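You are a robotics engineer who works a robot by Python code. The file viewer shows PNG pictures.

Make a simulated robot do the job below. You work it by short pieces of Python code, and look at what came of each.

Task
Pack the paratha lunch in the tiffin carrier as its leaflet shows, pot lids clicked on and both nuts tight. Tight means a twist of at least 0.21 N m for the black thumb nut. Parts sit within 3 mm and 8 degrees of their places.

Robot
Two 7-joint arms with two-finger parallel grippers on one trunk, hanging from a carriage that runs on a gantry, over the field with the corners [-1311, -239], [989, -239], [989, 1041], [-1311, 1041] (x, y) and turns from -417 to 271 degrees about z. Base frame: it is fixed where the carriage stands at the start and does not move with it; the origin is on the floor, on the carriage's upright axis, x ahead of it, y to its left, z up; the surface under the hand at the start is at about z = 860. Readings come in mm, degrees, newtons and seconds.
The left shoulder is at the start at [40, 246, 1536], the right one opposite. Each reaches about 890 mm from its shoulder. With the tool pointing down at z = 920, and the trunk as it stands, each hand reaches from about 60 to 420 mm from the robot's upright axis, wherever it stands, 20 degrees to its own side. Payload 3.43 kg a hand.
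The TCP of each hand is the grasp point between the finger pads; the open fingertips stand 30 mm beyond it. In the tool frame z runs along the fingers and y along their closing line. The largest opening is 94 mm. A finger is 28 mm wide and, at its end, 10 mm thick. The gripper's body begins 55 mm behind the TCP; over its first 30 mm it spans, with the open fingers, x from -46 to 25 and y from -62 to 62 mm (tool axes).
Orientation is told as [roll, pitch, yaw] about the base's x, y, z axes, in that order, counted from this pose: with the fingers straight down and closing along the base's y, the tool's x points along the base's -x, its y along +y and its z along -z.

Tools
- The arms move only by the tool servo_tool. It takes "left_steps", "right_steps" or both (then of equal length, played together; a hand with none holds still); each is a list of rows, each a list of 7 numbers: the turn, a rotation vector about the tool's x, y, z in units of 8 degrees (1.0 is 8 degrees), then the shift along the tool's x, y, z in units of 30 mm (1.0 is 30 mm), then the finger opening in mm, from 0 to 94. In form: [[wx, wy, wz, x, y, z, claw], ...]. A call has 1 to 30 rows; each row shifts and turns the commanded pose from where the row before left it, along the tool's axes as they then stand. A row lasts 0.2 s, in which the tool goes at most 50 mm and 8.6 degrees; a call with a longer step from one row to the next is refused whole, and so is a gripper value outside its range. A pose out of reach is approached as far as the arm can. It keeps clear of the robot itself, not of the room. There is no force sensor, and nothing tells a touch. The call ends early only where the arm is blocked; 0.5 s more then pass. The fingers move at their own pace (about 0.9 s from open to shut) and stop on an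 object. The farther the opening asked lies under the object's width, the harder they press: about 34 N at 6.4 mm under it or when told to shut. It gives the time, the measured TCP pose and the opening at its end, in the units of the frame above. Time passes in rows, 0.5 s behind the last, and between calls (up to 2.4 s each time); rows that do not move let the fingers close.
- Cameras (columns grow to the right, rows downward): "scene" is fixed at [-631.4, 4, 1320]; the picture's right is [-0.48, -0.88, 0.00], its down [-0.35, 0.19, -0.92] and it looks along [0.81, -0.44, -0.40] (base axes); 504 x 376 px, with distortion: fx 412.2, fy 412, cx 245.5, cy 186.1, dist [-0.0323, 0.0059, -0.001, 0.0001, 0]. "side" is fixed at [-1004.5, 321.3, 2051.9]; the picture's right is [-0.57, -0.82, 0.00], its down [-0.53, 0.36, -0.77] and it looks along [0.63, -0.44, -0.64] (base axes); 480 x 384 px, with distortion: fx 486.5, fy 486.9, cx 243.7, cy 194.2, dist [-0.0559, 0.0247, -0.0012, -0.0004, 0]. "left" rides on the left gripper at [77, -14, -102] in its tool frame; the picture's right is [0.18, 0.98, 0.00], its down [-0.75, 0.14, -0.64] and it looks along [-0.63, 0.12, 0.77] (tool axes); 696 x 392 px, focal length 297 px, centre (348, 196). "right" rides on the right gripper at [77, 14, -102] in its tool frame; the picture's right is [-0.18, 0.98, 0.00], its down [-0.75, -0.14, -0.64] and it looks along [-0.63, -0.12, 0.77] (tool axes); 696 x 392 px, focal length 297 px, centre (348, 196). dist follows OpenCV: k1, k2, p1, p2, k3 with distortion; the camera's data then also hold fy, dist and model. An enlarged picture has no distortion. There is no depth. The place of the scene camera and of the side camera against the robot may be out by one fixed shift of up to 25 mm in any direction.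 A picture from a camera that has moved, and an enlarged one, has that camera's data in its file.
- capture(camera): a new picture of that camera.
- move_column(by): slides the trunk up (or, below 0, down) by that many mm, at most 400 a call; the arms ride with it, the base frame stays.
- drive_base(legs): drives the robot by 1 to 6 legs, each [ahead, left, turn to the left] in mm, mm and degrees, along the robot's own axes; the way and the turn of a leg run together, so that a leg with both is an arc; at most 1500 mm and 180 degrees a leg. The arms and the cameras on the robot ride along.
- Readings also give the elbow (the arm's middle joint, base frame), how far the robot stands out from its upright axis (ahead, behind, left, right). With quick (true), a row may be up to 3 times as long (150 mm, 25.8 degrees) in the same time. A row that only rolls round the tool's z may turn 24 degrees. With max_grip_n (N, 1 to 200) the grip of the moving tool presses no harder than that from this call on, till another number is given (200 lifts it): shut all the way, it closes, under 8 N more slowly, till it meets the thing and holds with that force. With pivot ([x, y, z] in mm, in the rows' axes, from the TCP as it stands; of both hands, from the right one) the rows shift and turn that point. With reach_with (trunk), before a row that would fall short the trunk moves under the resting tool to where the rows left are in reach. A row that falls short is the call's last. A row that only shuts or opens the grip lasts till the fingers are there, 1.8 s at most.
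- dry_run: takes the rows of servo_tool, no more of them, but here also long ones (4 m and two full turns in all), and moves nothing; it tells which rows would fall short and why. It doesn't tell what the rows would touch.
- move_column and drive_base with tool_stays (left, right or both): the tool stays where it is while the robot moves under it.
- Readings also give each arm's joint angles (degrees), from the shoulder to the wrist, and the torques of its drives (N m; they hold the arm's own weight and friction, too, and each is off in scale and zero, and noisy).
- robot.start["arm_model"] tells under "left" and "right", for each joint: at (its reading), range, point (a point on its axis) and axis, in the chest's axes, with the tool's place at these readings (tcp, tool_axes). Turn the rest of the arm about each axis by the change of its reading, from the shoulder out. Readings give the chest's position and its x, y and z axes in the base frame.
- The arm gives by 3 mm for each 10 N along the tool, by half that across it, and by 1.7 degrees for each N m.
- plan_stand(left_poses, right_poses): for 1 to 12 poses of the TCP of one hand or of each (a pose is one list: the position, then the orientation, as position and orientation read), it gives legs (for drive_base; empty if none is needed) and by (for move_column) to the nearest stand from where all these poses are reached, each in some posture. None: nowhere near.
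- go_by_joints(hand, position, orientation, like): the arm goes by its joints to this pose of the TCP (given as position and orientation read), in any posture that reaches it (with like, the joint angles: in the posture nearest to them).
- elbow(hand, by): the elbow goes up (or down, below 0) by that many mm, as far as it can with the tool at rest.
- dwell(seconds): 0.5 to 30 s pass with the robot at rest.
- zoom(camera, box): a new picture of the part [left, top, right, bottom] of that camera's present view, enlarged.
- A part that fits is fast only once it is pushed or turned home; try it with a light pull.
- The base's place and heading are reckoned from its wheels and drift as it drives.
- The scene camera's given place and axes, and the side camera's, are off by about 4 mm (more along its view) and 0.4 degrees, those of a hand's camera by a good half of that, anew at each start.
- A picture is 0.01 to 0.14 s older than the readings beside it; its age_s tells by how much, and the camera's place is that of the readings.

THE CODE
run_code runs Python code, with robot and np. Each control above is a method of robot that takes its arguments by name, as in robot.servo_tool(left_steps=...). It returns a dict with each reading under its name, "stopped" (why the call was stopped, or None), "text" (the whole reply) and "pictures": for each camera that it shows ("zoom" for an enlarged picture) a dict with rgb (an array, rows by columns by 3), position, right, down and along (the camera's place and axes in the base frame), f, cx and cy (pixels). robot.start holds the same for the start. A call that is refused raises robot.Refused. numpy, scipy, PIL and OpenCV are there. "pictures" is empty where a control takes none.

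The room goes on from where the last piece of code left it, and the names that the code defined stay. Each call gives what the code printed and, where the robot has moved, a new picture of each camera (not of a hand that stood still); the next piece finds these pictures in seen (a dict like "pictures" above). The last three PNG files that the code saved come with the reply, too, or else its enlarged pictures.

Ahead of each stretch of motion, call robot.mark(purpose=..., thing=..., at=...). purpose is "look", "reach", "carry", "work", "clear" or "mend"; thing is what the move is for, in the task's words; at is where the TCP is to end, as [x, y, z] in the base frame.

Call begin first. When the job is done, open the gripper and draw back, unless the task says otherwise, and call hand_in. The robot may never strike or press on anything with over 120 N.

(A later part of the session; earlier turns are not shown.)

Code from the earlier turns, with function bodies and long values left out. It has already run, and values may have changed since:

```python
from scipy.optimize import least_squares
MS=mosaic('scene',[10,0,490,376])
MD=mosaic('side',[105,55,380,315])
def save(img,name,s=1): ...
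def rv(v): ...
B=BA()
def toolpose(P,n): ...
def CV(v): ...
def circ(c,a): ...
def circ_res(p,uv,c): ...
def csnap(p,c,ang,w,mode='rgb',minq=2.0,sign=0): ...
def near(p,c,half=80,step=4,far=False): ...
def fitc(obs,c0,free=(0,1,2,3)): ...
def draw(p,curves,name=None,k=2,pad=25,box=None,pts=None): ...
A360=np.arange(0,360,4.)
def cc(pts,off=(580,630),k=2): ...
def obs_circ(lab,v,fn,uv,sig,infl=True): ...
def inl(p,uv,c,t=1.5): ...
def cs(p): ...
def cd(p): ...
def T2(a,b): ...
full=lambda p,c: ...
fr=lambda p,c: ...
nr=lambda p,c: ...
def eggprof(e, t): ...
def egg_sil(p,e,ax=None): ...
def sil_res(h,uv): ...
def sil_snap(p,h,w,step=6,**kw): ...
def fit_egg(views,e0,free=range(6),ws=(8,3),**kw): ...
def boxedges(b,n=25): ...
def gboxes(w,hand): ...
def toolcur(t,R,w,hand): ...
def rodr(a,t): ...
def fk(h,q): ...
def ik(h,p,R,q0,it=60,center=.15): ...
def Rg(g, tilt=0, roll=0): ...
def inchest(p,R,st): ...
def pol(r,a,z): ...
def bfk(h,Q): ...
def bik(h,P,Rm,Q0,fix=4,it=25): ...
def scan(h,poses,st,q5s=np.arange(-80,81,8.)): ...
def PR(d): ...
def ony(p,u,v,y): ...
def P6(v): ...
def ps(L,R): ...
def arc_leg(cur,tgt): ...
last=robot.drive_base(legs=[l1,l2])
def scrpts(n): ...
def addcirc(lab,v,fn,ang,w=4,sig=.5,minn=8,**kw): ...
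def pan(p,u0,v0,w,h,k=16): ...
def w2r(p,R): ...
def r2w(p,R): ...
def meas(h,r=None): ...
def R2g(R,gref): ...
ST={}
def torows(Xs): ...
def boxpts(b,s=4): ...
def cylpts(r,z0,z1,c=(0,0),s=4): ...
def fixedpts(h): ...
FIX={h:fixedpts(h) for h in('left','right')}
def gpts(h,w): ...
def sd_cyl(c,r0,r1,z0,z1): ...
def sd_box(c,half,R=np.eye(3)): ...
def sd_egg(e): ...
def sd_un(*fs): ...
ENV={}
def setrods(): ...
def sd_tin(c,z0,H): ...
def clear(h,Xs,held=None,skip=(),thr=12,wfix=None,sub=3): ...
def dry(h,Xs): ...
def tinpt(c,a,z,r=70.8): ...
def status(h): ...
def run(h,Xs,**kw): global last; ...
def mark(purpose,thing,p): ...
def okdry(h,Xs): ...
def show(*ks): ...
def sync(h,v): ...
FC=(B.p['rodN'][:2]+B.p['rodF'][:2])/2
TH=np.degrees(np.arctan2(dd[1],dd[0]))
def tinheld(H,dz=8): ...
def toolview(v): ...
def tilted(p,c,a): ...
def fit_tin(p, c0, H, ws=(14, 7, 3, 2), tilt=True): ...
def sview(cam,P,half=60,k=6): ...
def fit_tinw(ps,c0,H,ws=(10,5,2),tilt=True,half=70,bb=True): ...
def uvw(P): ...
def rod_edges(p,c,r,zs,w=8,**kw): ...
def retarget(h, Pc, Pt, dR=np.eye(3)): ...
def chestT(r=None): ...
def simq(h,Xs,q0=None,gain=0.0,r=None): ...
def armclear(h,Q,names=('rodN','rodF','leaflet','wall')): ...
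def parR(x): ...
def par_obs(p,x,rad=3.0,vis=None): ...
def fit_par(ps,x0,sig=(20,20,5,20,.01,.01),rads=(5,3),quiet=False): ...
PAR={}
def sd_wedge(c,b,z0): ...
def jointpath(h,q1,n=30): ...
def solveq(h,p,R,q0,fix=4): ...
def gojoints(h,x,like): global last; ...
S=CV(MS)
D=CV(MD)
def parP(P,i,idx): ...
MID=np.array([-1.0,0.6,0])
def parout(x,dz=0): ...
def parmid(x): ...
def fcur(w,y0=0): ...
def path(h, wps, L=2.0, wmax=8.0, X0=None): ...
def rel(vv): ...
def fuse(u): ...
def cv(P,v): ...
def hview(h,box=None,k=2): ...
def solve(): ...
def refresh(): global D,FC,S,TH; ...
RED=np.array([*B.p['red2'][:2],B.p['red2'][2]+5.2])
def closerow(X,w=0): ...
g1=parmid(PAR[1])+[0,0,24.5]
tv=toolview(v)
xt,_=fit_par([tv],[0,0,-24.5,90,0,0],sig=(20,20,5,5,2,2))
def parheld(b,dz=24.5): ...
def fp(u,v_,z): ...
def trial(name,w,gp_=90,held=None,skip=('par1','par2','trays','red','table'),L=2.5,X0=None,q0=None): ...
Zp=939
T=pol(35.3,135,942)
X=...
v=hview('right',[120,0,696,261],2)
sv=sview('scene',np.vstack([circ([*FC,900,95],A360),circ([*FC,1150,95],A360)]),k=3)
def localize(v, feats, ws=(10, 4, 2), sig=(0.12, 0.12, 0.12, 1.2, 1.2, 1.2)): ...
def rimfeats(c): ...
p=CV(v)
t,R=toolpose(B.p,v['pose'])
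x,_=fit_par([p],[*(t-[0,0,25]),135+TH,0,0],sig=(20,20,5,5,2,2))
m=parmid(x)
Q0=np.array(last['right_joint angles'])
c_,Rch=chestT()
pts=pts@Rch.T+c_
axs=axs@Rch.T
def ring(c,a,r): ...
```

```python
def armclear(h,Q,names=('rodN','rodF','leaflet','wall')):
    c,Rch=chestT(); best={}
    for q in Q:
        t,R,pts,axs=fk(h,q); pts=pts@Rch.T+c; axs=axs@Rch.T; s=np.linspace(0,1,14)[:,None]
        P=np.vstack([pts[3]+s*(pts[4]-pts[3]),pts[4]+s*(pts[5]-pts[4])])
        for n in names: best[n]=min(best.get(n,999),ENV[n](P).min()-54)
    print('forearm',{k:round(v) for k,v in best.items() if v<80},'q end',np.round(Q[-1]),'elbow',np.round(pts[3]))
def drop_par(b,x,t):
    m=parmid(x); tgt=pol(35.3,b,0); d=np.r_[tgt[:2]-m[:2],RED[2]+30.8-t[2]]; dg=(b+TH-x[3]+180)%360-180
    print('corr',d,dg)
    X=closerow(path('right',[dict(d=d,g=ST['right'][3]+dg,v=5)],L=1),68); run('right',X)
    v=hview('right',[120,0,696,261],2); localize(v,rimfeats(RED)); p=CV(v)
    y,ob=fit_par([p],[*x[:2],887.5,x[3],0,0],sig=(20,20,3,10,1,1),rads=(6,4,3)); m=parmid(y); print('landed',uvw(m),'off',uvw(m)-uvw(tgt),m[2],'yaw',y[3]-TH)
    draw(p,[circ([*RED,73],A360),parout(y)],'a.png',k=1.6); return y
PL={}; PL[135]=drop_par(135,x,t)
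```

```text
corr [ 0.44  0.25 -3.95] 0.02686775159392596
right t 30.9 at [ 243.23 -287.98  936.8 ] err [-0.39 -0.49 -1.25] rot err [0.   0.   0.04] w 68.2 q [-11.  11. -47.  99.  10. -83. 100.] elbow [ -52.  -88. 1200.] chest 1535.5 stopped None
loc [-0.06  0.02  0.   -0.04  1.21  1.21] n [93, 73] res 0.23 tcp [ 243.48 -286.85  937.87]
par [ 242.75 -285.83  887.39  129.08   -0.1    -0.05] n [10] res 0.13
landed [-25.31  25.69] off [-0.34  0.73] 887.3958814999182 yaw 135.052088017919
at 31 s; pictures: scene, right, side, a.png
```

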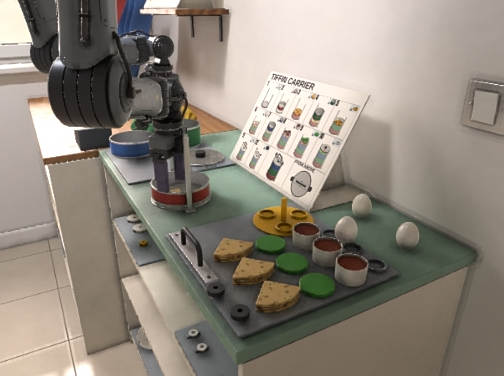

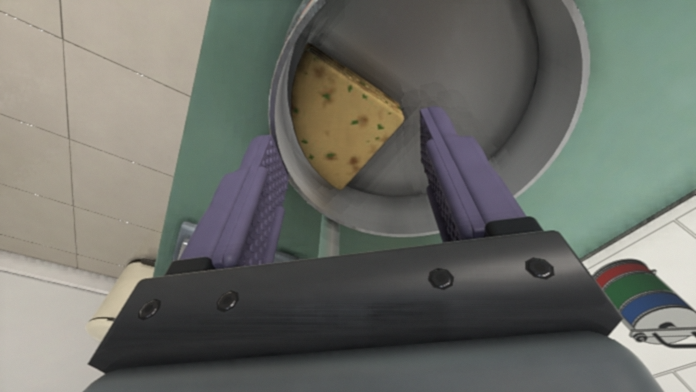

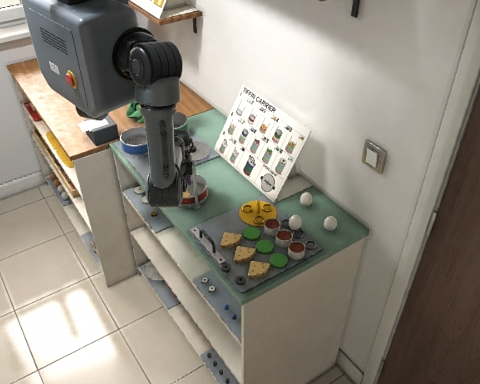

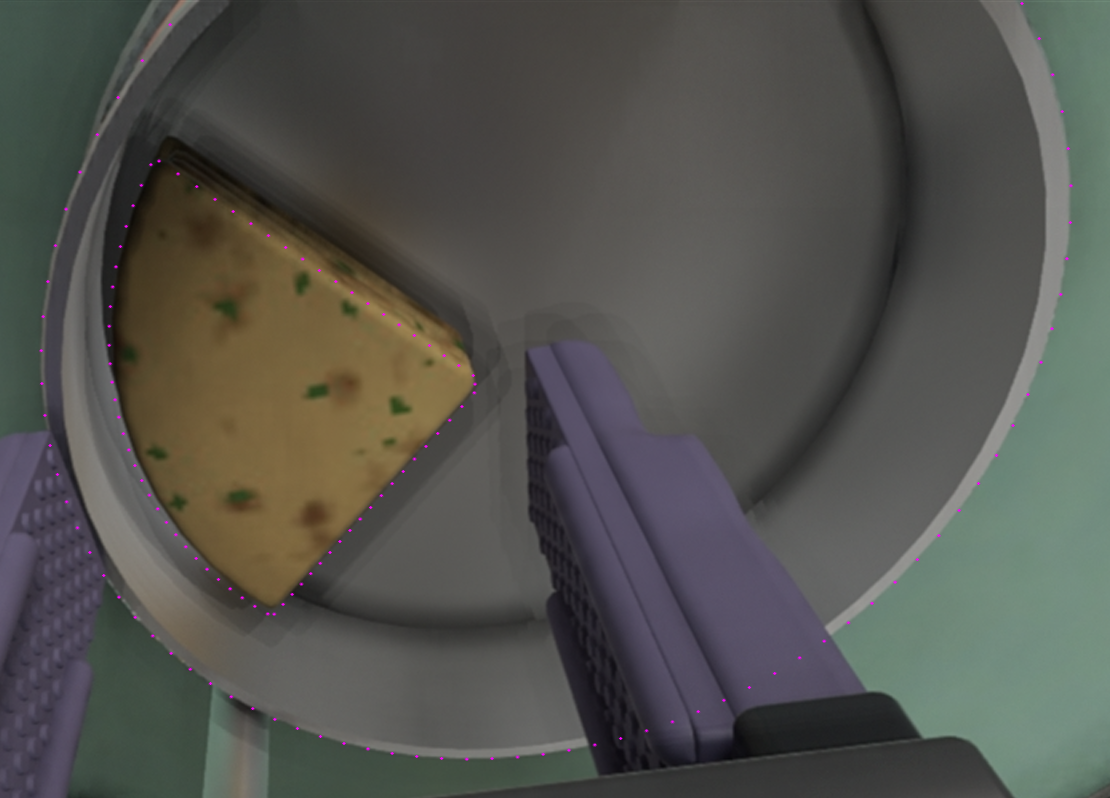

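```python
def pick_par(i,exit_,g=90,pre=None):
    gp_=parmid(PAR[i])+[0,0,24.8]
    X=path('right',exit_+[dict(p=gp_+[25,pre if pre is not None else 15,50],g=g,t=0,r=0),dict(p=gp_+[0,0,25],v=30),dict(p=gp_,v=12)],L=2.5); X[1:,6]=69
    clear('right',X,thr=12,sub=2); Q,e=simq('right',X); armclear('right',Q)
    if not okdry('right',X): return False
    mark('reach','paratha',gp_); ok=run('right',closerow(X),max_grip_n=10); del ENV['par%d'%i]
    v=hview('right',[230,40,470,230],2); xt,_=fit_par([toolview(v)],[0,0,-24.5,90 if g==90 else -90,0,0],sig=(20,20,5,5,2,2)); print('in hand',parmid(xt)); return xt
ST['right'][:3]+=[-.1,.5,-.3]
xt=pick_par(2,[dict(p=fp(-21,35,958),v=20),dict(p=fp(-25,95,970)),dict(p=fp(-110,125,975),g=55)])
```

```text
rows 16 clear: tip-par2 2.8@910, tip-par3 2.9@910, tip-red 3.0@940, plug-rodN 8.5@940
forearm {'rodN': 24, 'rodF': 65} q end [-32.  10.  10. 104. -40. -68.  45.] elbow [ -93.    9. 1238.]
right t 35.8 at [ -34.67 -305.02  910.4 ] err [ 1.59 -0.12  0.19] rot err [-0.1   0.1  -0.11] w 60.0 q [-32.  13.   8. 104. -41. -67.  49.] elbow [-105.    5. 1242.] chest 1535.6 stopped None
par [  0.7    1.28 -24.91  90.    -0.29  -0.21] n [10] res 0.12
in hand [  0.1    0.28 -24.9 ]
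at 36 s; pictures: scene, right, side, 284_zoom.png
```

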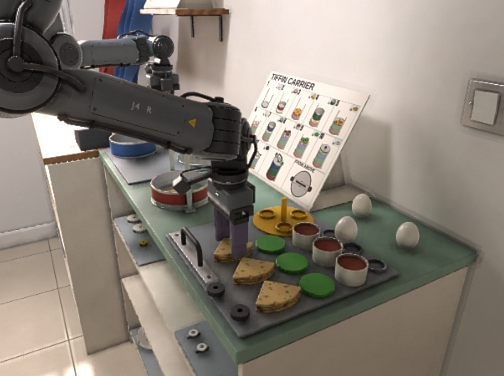

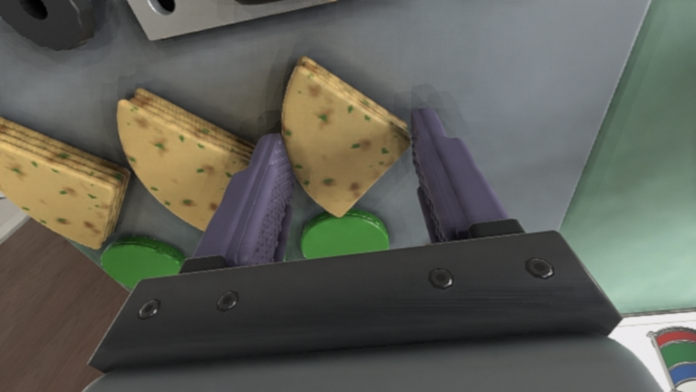

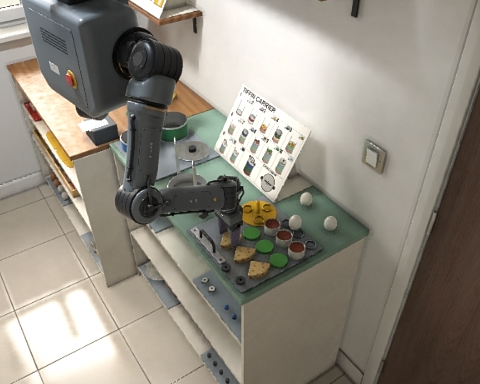

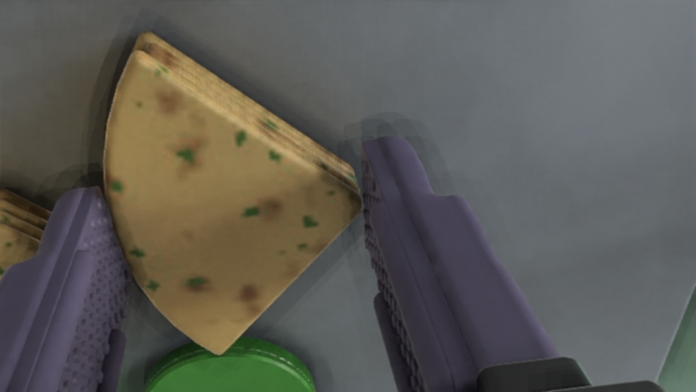

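```python
t,R=meas('right'); P=t+FIX['right']['cam']@R.T
s_=sview('scene',np.vstack([P,t+FIX['right']['body']@R.T])); d_=sview('side',np.vstack([P,t+FIX['right']['body']@R.T]))
draw(CV(s_),[P[::3]],'a.png',k=3,pad=60); draw(CV(d_),[P[::3]],'b.png',k=4,pad=50)
T=pol(35.3,225,942)
X,Q=trial('225',[dict(d=[0,0,55],v=30),dict(p=fp(-110,130,978),g=115),dict(p=fp(-5,90,972),g=135+TH),dict(p=fp(-13,-10,965),v=35),dict(p=T+[2,0,13],v=20),dict(p=T,v=10)],held=parheld(-1),skip=('par3','trays','table'))
clear('right',X[-8:],thr=25,skip=('red',)); print(okdry('right',X))
```

```text
225: rows 18 clear: held-red 4.1@942, held-lid1 8.2@913, held-handle 9.6@966, held-rodN 11.4@942, body-rodN 14.7@966
     err 1 q7 [41. 64.] q6 -88.0 forearm {'rodN': 16, 'rodF': 68} q end [ -6.   8. -35.  94. -35. -84.  41.] elbow [ -36. -127. 1197.]
rows 7 clear: body-rodN 13.5@966, cam-rodN 16.8@942, wrist-rodN 23.2@942
True
at 36 s; pictures: scene, side, a.png, b.png
```

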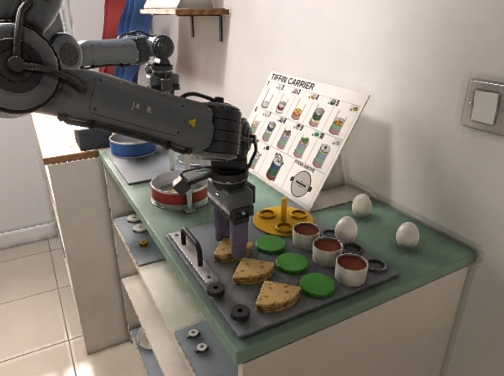

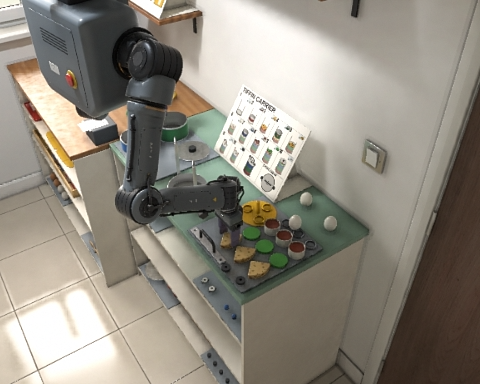

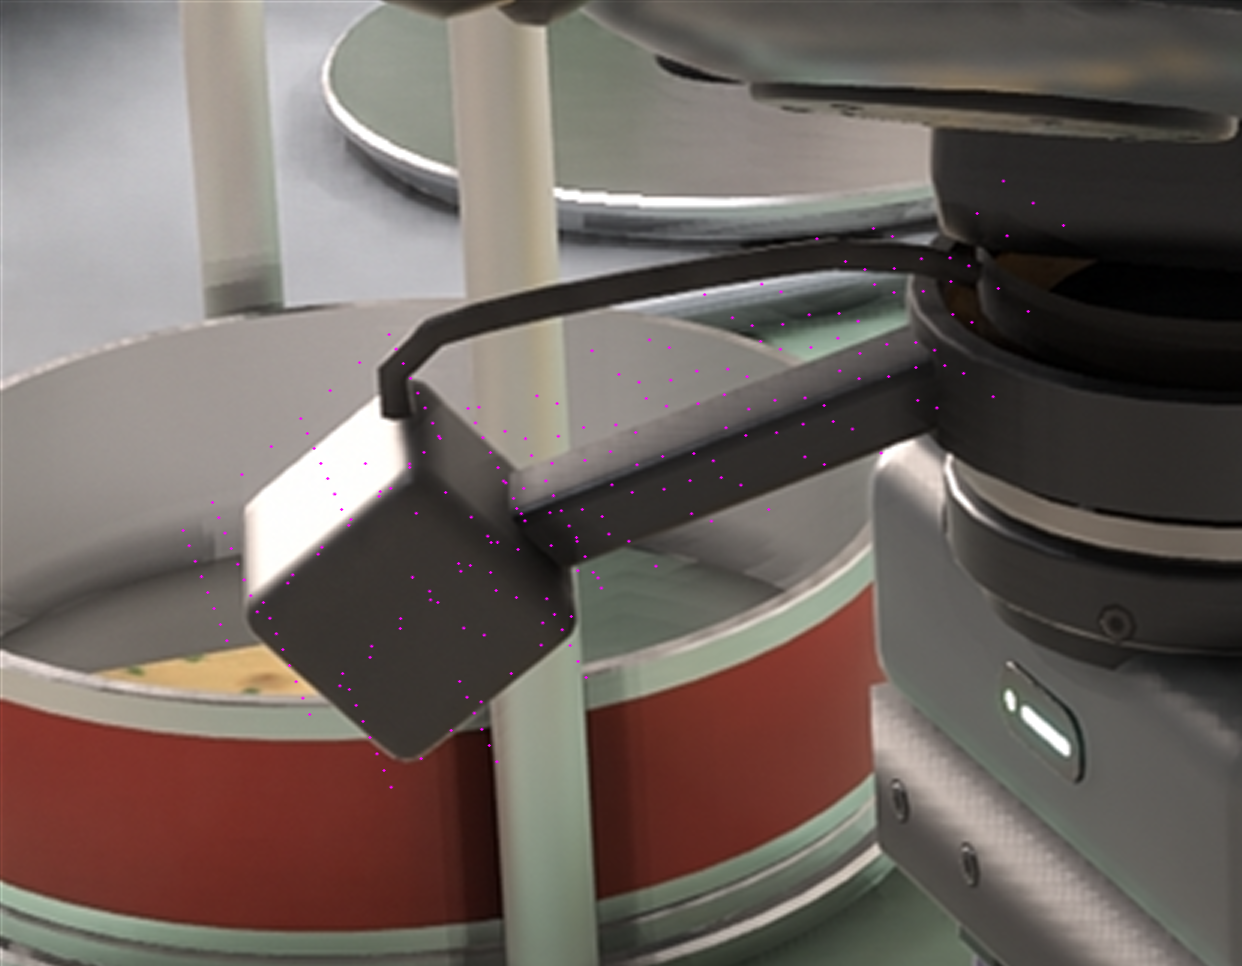

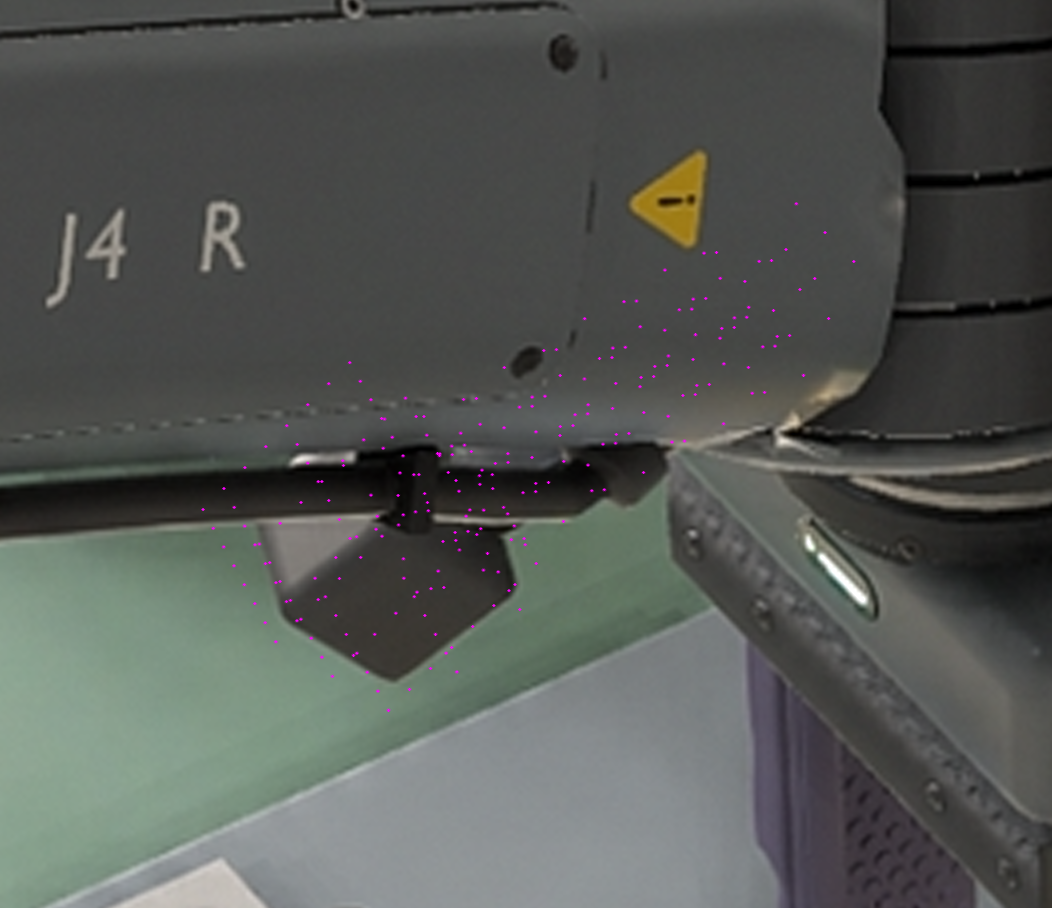

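```python
def over_par(b,X):
    mark('carry','paratha',pol(35.3,b,937.5)); 
    if not run('right',X): return None
    v=hview('right',[120,0,696,261],2); localize(v,rimfeats(RED)); p=CV(v); t,R=toolpose(B.p,v['pose'])
    x,_=fit_par([p],[*(t-[0,0,25]),b+TH,0,0],sig=(20,20,5,5,2,2)); m=parmid(x); print('mid',uvw(m),m[2],'yaw',x[3]-TH,'tip over rim',t[2]-30-RED[2])
    draw(p,[circ([*RED,73],A360),circ([*RED,70.05],A360),parout(x)],'b.png',k=1.6); return x,t
x,t=over_par(225,X)
```

```text
right t 39.7 at [ 239.02 -339.08  942.4 ] err [ 1.03 -1.69  0.4 ] rot err [ 0.06 -0.08 -0.24] w 60.0 q [ -6.   8. -35.  94. -34. -84.  40.] elbow [ -36. -128. 1199.] chest 1536.3 stopped None
loc [-0.04  0.03  0.01 -0.11  1.12 -0.04] n [90, 77] res 0.22 tcp [ 239.21 -337.97  942.47]
par [ 237.82 -338.27  917.57  218.8     0.44   -0.11] n [10] res 0.13
mid [-23.9  -25.57] 917.5757685150583 yaw 224.7715738413759 tip over rim 5.8838885702058406
at 40 s; pictures: scene, right, side, b.png
```

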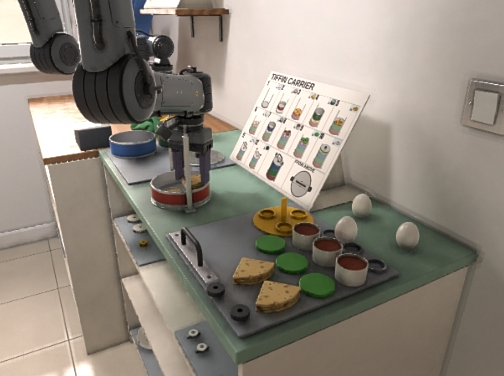

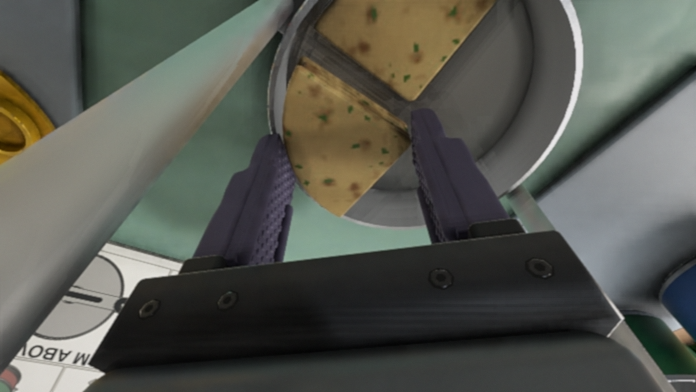

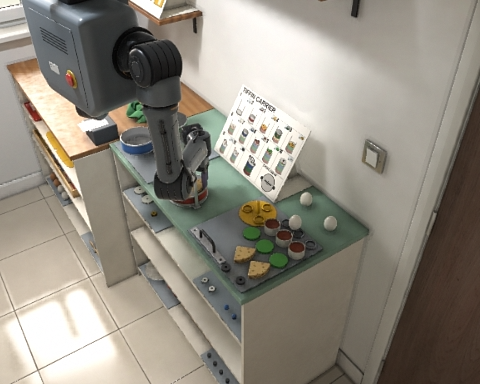

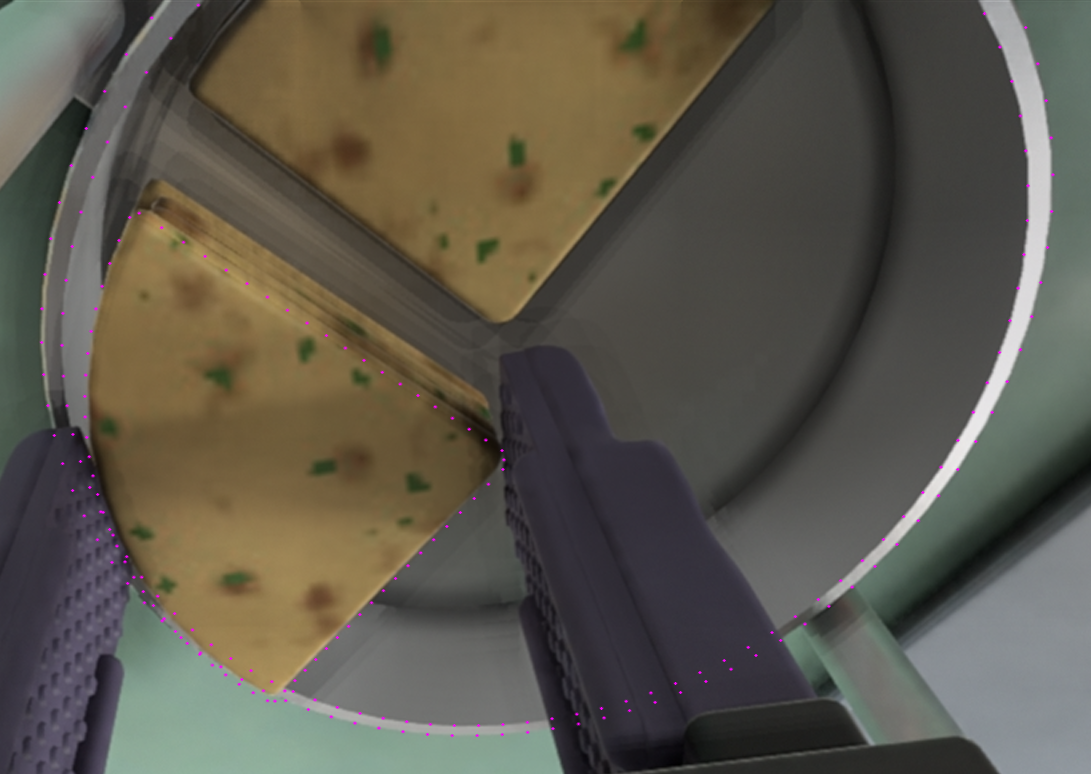

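```python
PL[225]=drop_par(225,x,t)
```

```text
corr [-0.99  0.72 -5.08] 0.22842615862410298
right t 40.6 at [ 238.12 -337.28  937.9 ] err [ 1.12 -0.61  0.98] rot err [0.   0.   0.03] w 68.0 q [ -5.   9. -35.  94. -34. -83.  40.] elbow [ -36. -127. 1196.] chest 1536.3 stopped None
loc [-0.06 -0.01  0.   -0.47  0.45  0.43] n [99, 94] res 0.2 tcp [ 237.57 -337.38  937.67]
par [ 236.21 -337.51  887.6   219.35    0.03   -0.03] n [10] res 0.14
landed [-25.58 -24.98] off [-0.62 -0.01] 887.6051520016946 yaw 225.32651817138503
at 41 s; pictures: scene, right, side, a.png
```

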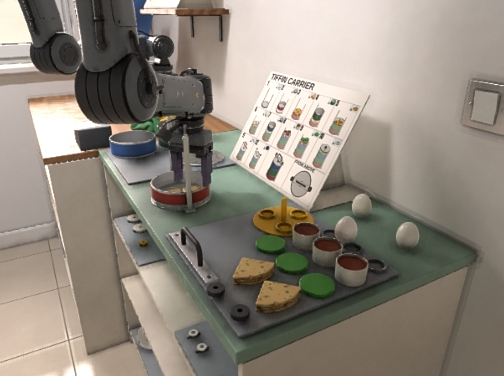

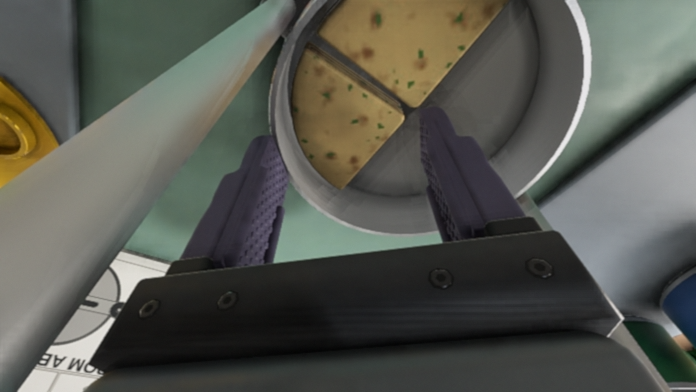

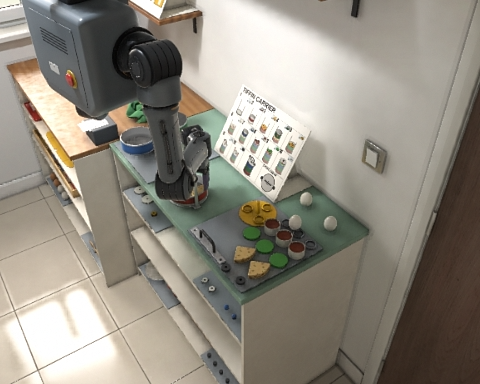

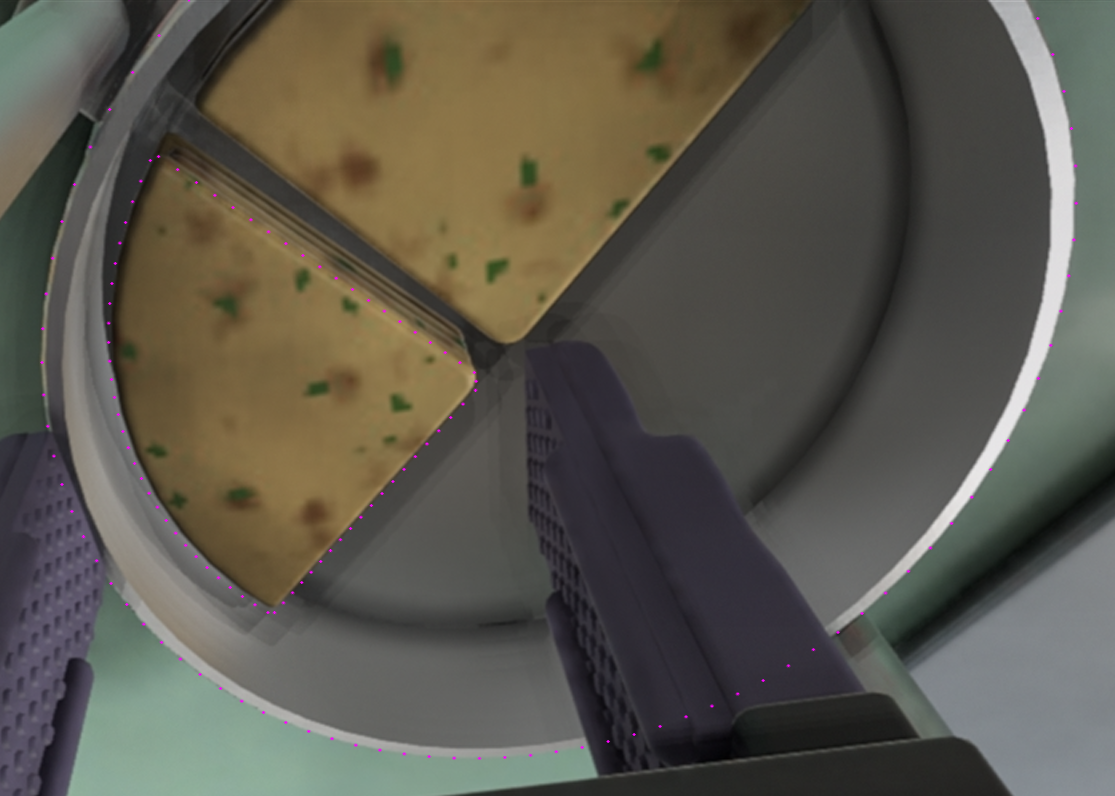

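```python
ST['right'][:3]+=[.5,-.6,.6]
xt=pick_par(3,[dict(p=fp(-17,-15,956),v=15),dict(p=fp(-5,90,972)),dict(p=fp(-110,130,978),g=115)])
T=pol(35.3,315,942)
X,Q=trial('315',[dict(d=[0,0,55],v=30,g=100),dict(p=fp(-130,-140,985),g=190),dict(p=fp(5,-115,972),g=225+TH),dict(p=fp(18,-38,964),v=30),dict(p=T+[-1,0,12],v=20),dict(p=T,v=10)],held=parheld(-1),skip=('par4','trays','table')); print(okdry('right',X))
```

```text
rows 19 clear: tip-red 2.2@939, tip-par3 2.8@910, tip-par4 3.0@916
forearm {'rodN': 13, 'rodF': 66} q end [-32.  18.  17.  99. -54. -60.  54.] elbow [-138.   -5. 1250.]
right t 46.0 at [-114.77 -304.51  910.5 ] err [0.57 0.49 0.29] rot err [ 0.3   0.2  -0.41] w 60.3 q [-32.  19.  17. 100. -54. -60.  56.] elbow [-142.   -7. 1254.] chest 1535.4 stopped None
par [  0.45   1.3  -25.09  90.16  -0.29   0.24] n [9] res 0.13
in hand [ -0.14   0.3  -25.08]
315: rows 24 clear: held-red 2.9@950, plug-rodF 7.4@942, held-lid2 7.6@917, held-rodF 11.4@942
     err 0 q7 [26. 63.] q6 -62.0 forearm {'rodN': 68, 'rodF': 30} q end [ 38.  11. -85.  80. -70. -48.  29.] elbow [  -0. -343. 1271.]
True
at 46 s; pictures: scene, right, side, 307_zoom.png
```

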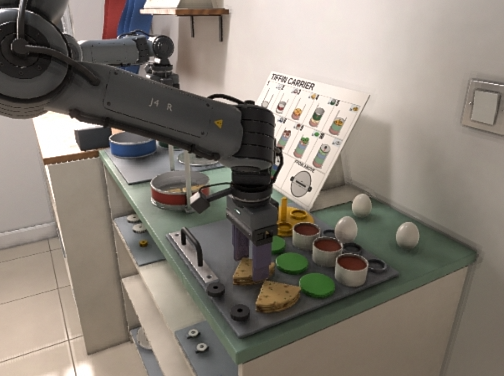

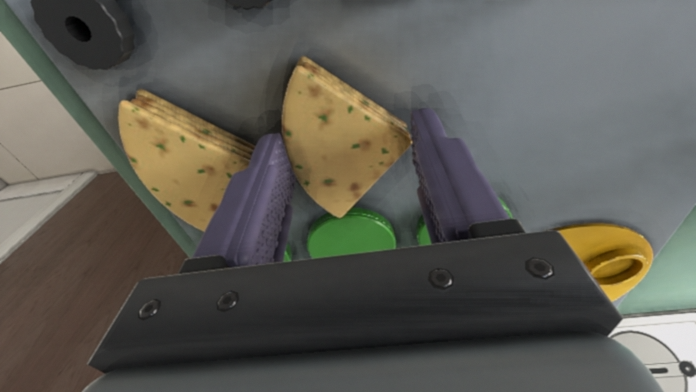

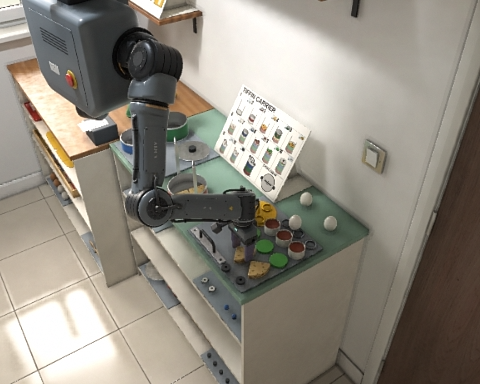

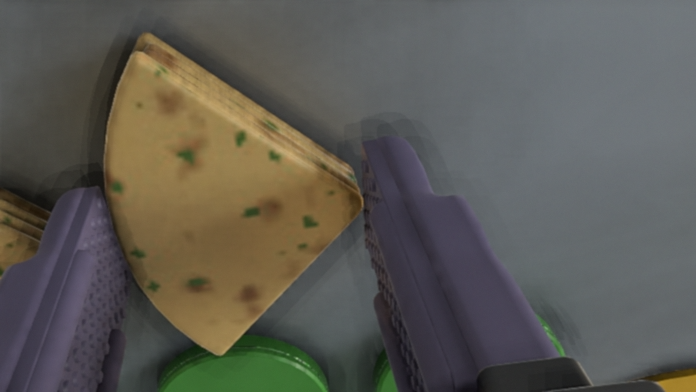

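```python
x,t=over_par(315,X)
```

```text
right t 51.1 at [ 289.12 -342.99  944.  ] err [ 1.48 -0.4   2.  ] rot err [-0.13  0.16 -0.14] w 60.3 q [ 38.  11. -84.  80. -71. -48.  29.] elbow [   3. -343. 1271.] chest 1535.6 stopped None
loc [ 0.11  0.01 -0.   -0.72  1.32 -0.61] n [95, 57] res 0.24 tcp [ 288.63 -342.14  942.06]
par [ 289.13 -343.31  916.98  309.03    0.48    0.14] n [9] res 0.11
mid [ 26.24 -24.4 ] 916.9932795701875 yaw 315.0069453492304 tip over rim 5.4776279668311645
at 51 s; pictures: scene, right, side, b.png
```

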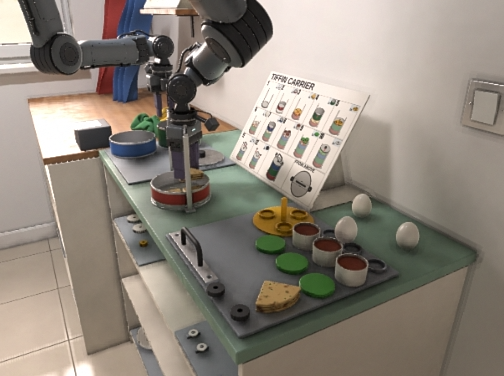

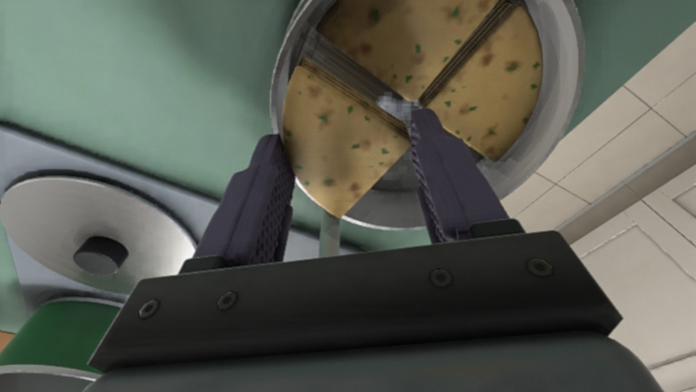

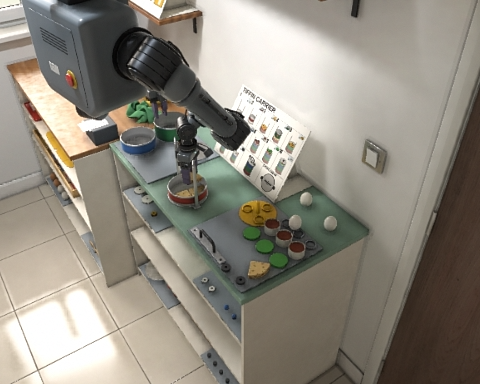

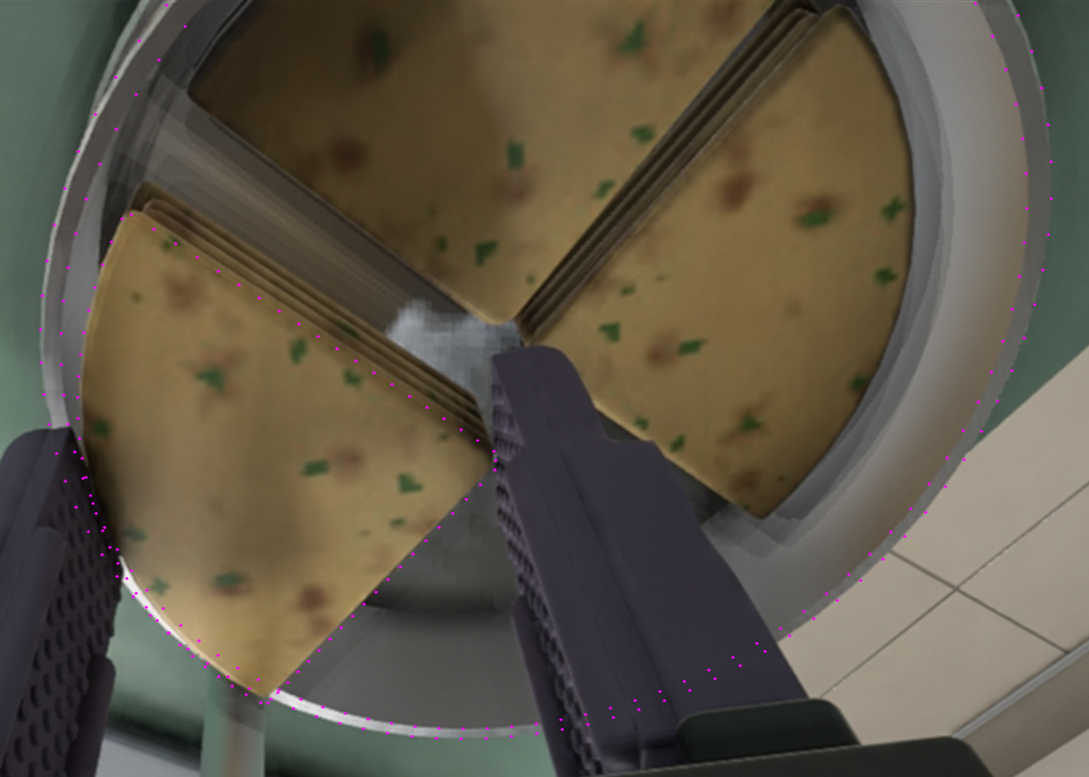

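```python
PL[315]=drop_par(315,x,t)
```

```text
corr [-1.33 -0.43 -4.68] -0.006945349230420561
right t 52.0 at [ 287.62 -344.19  936.8 ] err [ 1.31 -1.18 -0.52] rot err [-0.13  0.16 -0.13] w 68.3 q [ 38.  11. -85.  79. -69. -48.  28.] elbow [   1. -342. 1268.] chest 1535.6 stopped None
loc [ 0.1   0.08 -0.01  0.45  1.08  0.73] n [100, 69] res 0.22 tcp [ 287.64 -342.74  937.37]
par [ 288.01 -343.77  887.49  309.07    0.08    0.13] n [10] res 0.11
landed [ 25.17 -24.97] off [ 0.21 -0.01] 887.4969493267533 yaw 315.0443987475125
at 52 s; pictures: scene, right, side, a.png
```

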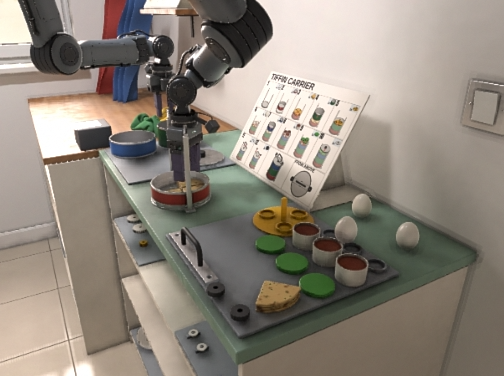

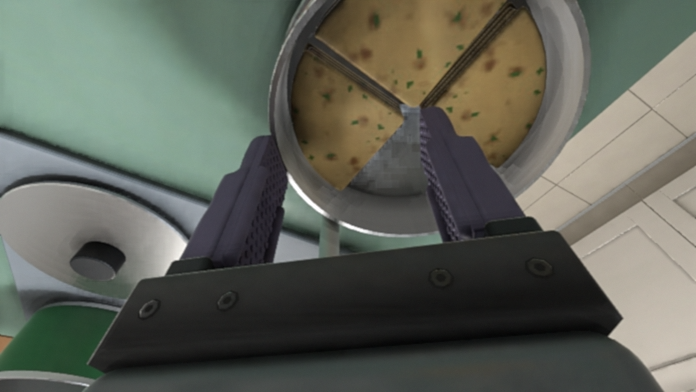

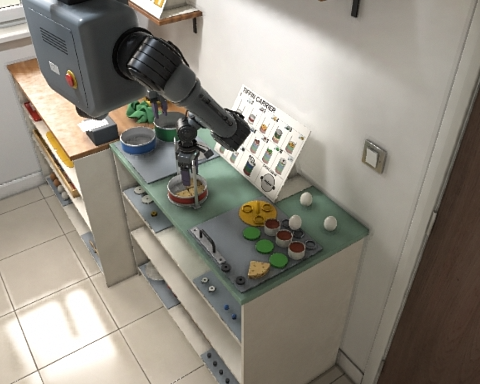

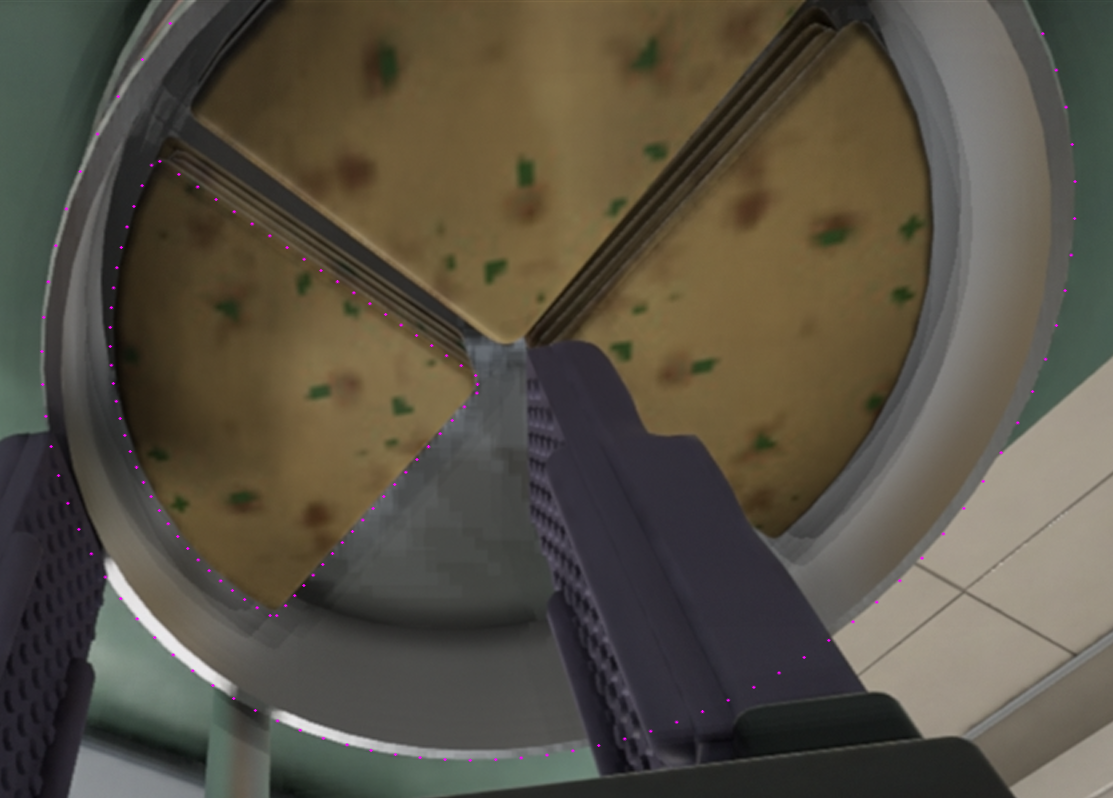

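```python
ST['right'][:3]+=[.9,.2,0]
ex=[dict(p=fp(20,-32,956),v=15),dict(p=fp(5,-115,972)),dict(p=fp(-130,-140,985),g=235)]
gp_=parmid(PAR[4])+[0,0,24.8]
Xa=path('right',ex+[dict(p=gp_+[25,-15,50],g=270),dict(p=gp_+[0,0,25],v=30),dict(p=gp_,v=12)],L=2.5); Qa,e=simq('right',Xa); print(np.round(Qa[-1]))
T=pol(35.3,45,942)
wf=[dict(d=[0,0,60],v=30,g=260),dict(p=fp(-140,125,985),g=165),dict(p=fp(5,115,972),g=135+TH),dict(p=fp(18,38,964),v=30),dict(p=T+[-1,0,12],v=20),dict(p=T,v=10)]
Xb,Qb=trial('45',wf,gp_=270,held=parheld(1),skip=('par4','trays','table'),X0=np.r_[Xa[-1][:6],60],q0=Qa[-1])
print(okdry('right',np.vstack([Xa,Xb[1:]])))
```

```text
[ 28.  75. -98.  97. -22. -19. -70.]
45: rows 26 clear: held-red 3.6@950, tip-red 5.4@942, plug-rodF 7.4@942, held-lid3 9.0@913, held-rodF 11.4@942, held-nut2 11.9@925
     err 8 q7 [-70. 147.] q6 -69.0 forearm {'rodN': 68, 'rodF': 31} q end [ 43.   9. -98.  85. -68. -45. 132.] elbow [  17. -359. 1285.]
True
at 52 s; pictures: scene, side
```

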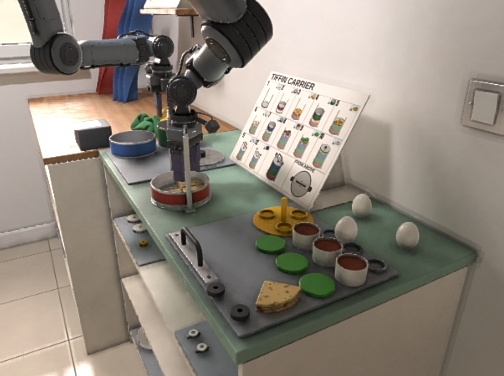

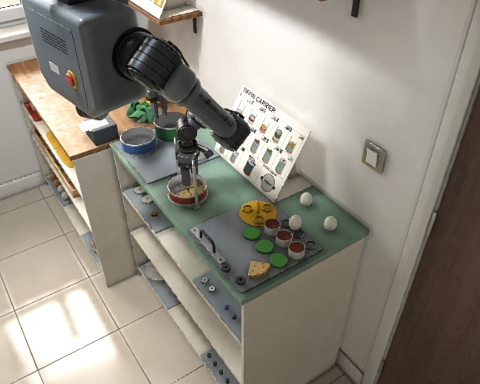

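```python
xt=pick_par(4,ex,g=270,pre=-15)
X,Q=trial('45',wf,gp_=270,held=parheld(1),skip=('trays','table')); print(okdry('right',X)); print(np.round(Q[::3]))
```

```text
rows 20 clear: tip-red 2.1@939, tip-par4 2.8@910, plug-rodF 8.4@939
forearm {'rodN': 66, 'rodF': 27} q end [ 28.  75. -98.  97. -22. -19. -70.] elbow [-309. -235. 1432.]
right t 57.7 at [-195.67 -304.39  910.8 ] err [-1.17  0.77  0.59] rot err [ 0.3   0.1  -0.41] w 60.1 q [ 24.  76. -93.  97. -23. -20. -71.] elbow [-310. -229. 1430.] chest 1535.6 stopped None
par [  0.45  -1.12 -25.03 -89.9    0.35  -0.18] n [10] res 0.14
in hand [  1.04  -0.12 -25.02]
45: rows 26 clear: held-red 3.6@950, plug-rodF 7.4@942, held-lid3 9.0@913, held-rodF 11.4@942, held-nut2 11.9@925
     err 20 q7 [-71. 147.] q6 -72.0 forearm {'rodN': 68, 'rodF': 31} q end [ 43.   9. -98.  85. -68. -45. 132.] elbow [  17. -358. 1284.]
True
[[ 24.  76. -93.  97. -23. -20. -71.]
 [ 25.  82. -91. 106. -26. -22. -60.]
 [ 24.  80. -90. 117. -29. -33. -32.]
 [ 22.  70. -89. 122. -35. -47.   1.]
 [ 18.  57. -84. 124. -48. -59.  39.]
 [  9.  37. -73. 119. -75. -70.  82.]
 [ 31.  18. -95. 107. -83. -60. 133.]
 [ 40.   8. -99.  95. -77. -51. 146.]
 [ 43.   9. -98.  87. -70. -45. 134.]]
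at 58 s; pictures: scene, right, side, 326_zoom.png
```

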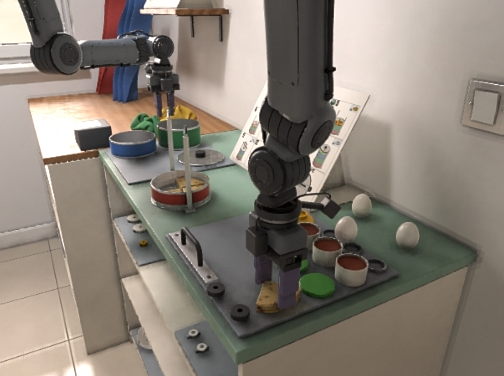

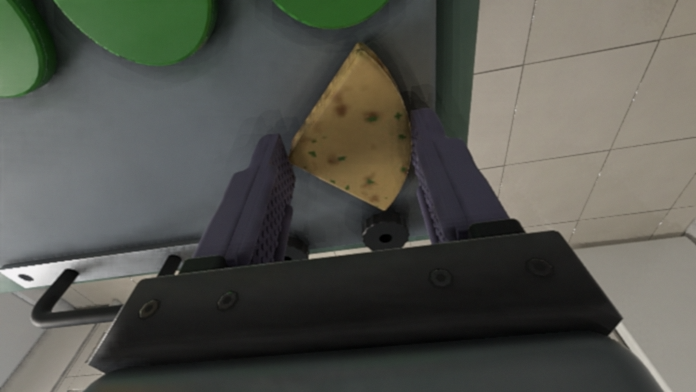

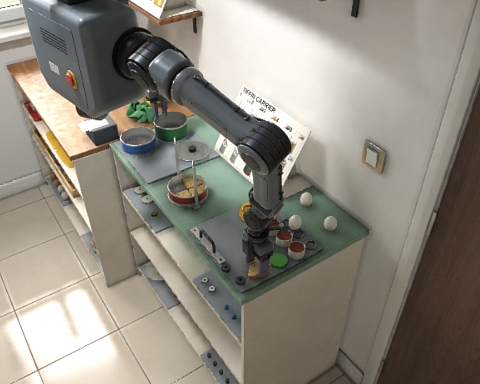

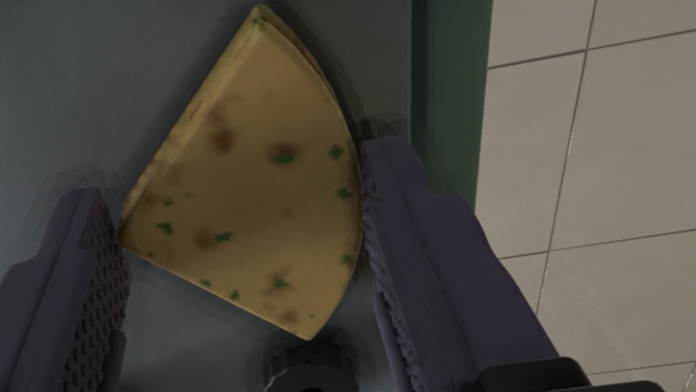

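```python
wb=[dict(d=[0,0,60],v=30,g=260),dict(p=fp(-130,-135,985),g=165),dict(p=fp(5,-135,972),g=135+TH),dict(p=fp(14,5,964),v=35),dict(p=T+[-1,-1,13],v=20),dict(p=T,v=10)]
X2,Q2=trial('45 back',wb,gp_=270,held=parheld(1),skip=('trays','table')); ok2=okdry('right',X2); print(ok2); print(np.round(Q2[::3]))
```

```text
45 back: rows 28 clear: held-red 4.5@942, plug-rodF 7.4@942, held-lid3 9.0@913, held-rodF 11.4@942, held-nut2 11.9@925, body-rodF 12.5@963
     err 0 q7 [-71. 129.] q6 -51.0 forearm {'rodN': 68, 'rodF': 31} q end [ 36.  10. -89.  85. -71. -51. 126.] elbow [   5. -333. 1263.]
True
[[ 24.  76. -93.  97. -23. -20. -71.]
 [ 25.  82. -91. 106. -27. -22. -60.]
 [ 29.  77. -86. 111. -38. -28. -30.]
 [ 32.  66. -81. 110. -51. -34.   4.]
 [ 35.  53. -77. 105. -64. -38.  37.]
 [ 38.  39. -74.  96. -73. -40.  66.]
 [ 42.  25. -75.  85. -75. -42.  93.]
 [ 42.  15. -77.  79. -75. -44. 113.]
 [ 38.  13. -86.  87. -76. -49. 127.]
 [ 37.  10. -89.  85. -72. -51. 127.]]
at 58 s; pictures: scene, side
```

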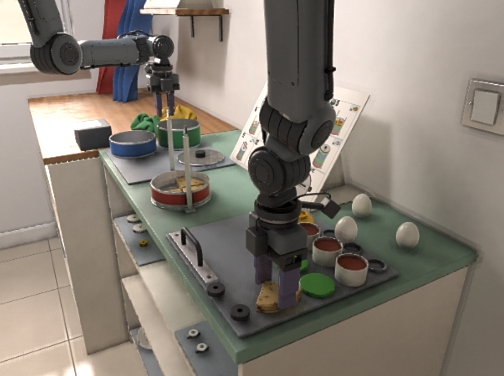

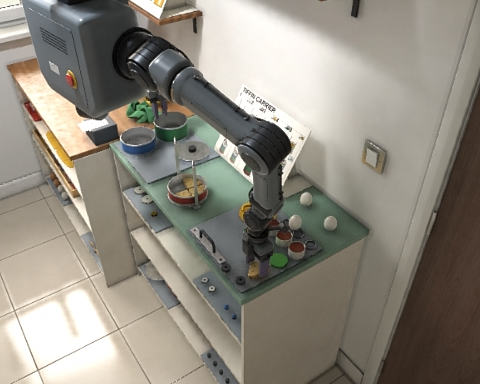

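```python
x,t=over_par(45,X2)
```

```text
right t 63.6 at [ 292.43 -292.99  940.8 ] err [-0.4  -0.05 -1.2 ] rot err [0.09 0.2  0.06] w 60.1 q [ 34.  10. -85.  84. -72. -53. 123.] elbow [   1. -321. 1258.] chest 1536.1 stopped None
loc [-0.02 -0.03 -0.    0.12  0.72  0.91] n [99, 101] res 0.2 tcp [ 292.59 -293.04  941.53]
par [ 293.17 -292.04  916.39   39.36    0.37    0.28] n [10] res 0.09
mid [24.07 25.59] 916.3918639178748 yaw 45.335111933831115 tip over rim 4.944350266601873
at 64 s; pictures: scene, right, side, b.png
```

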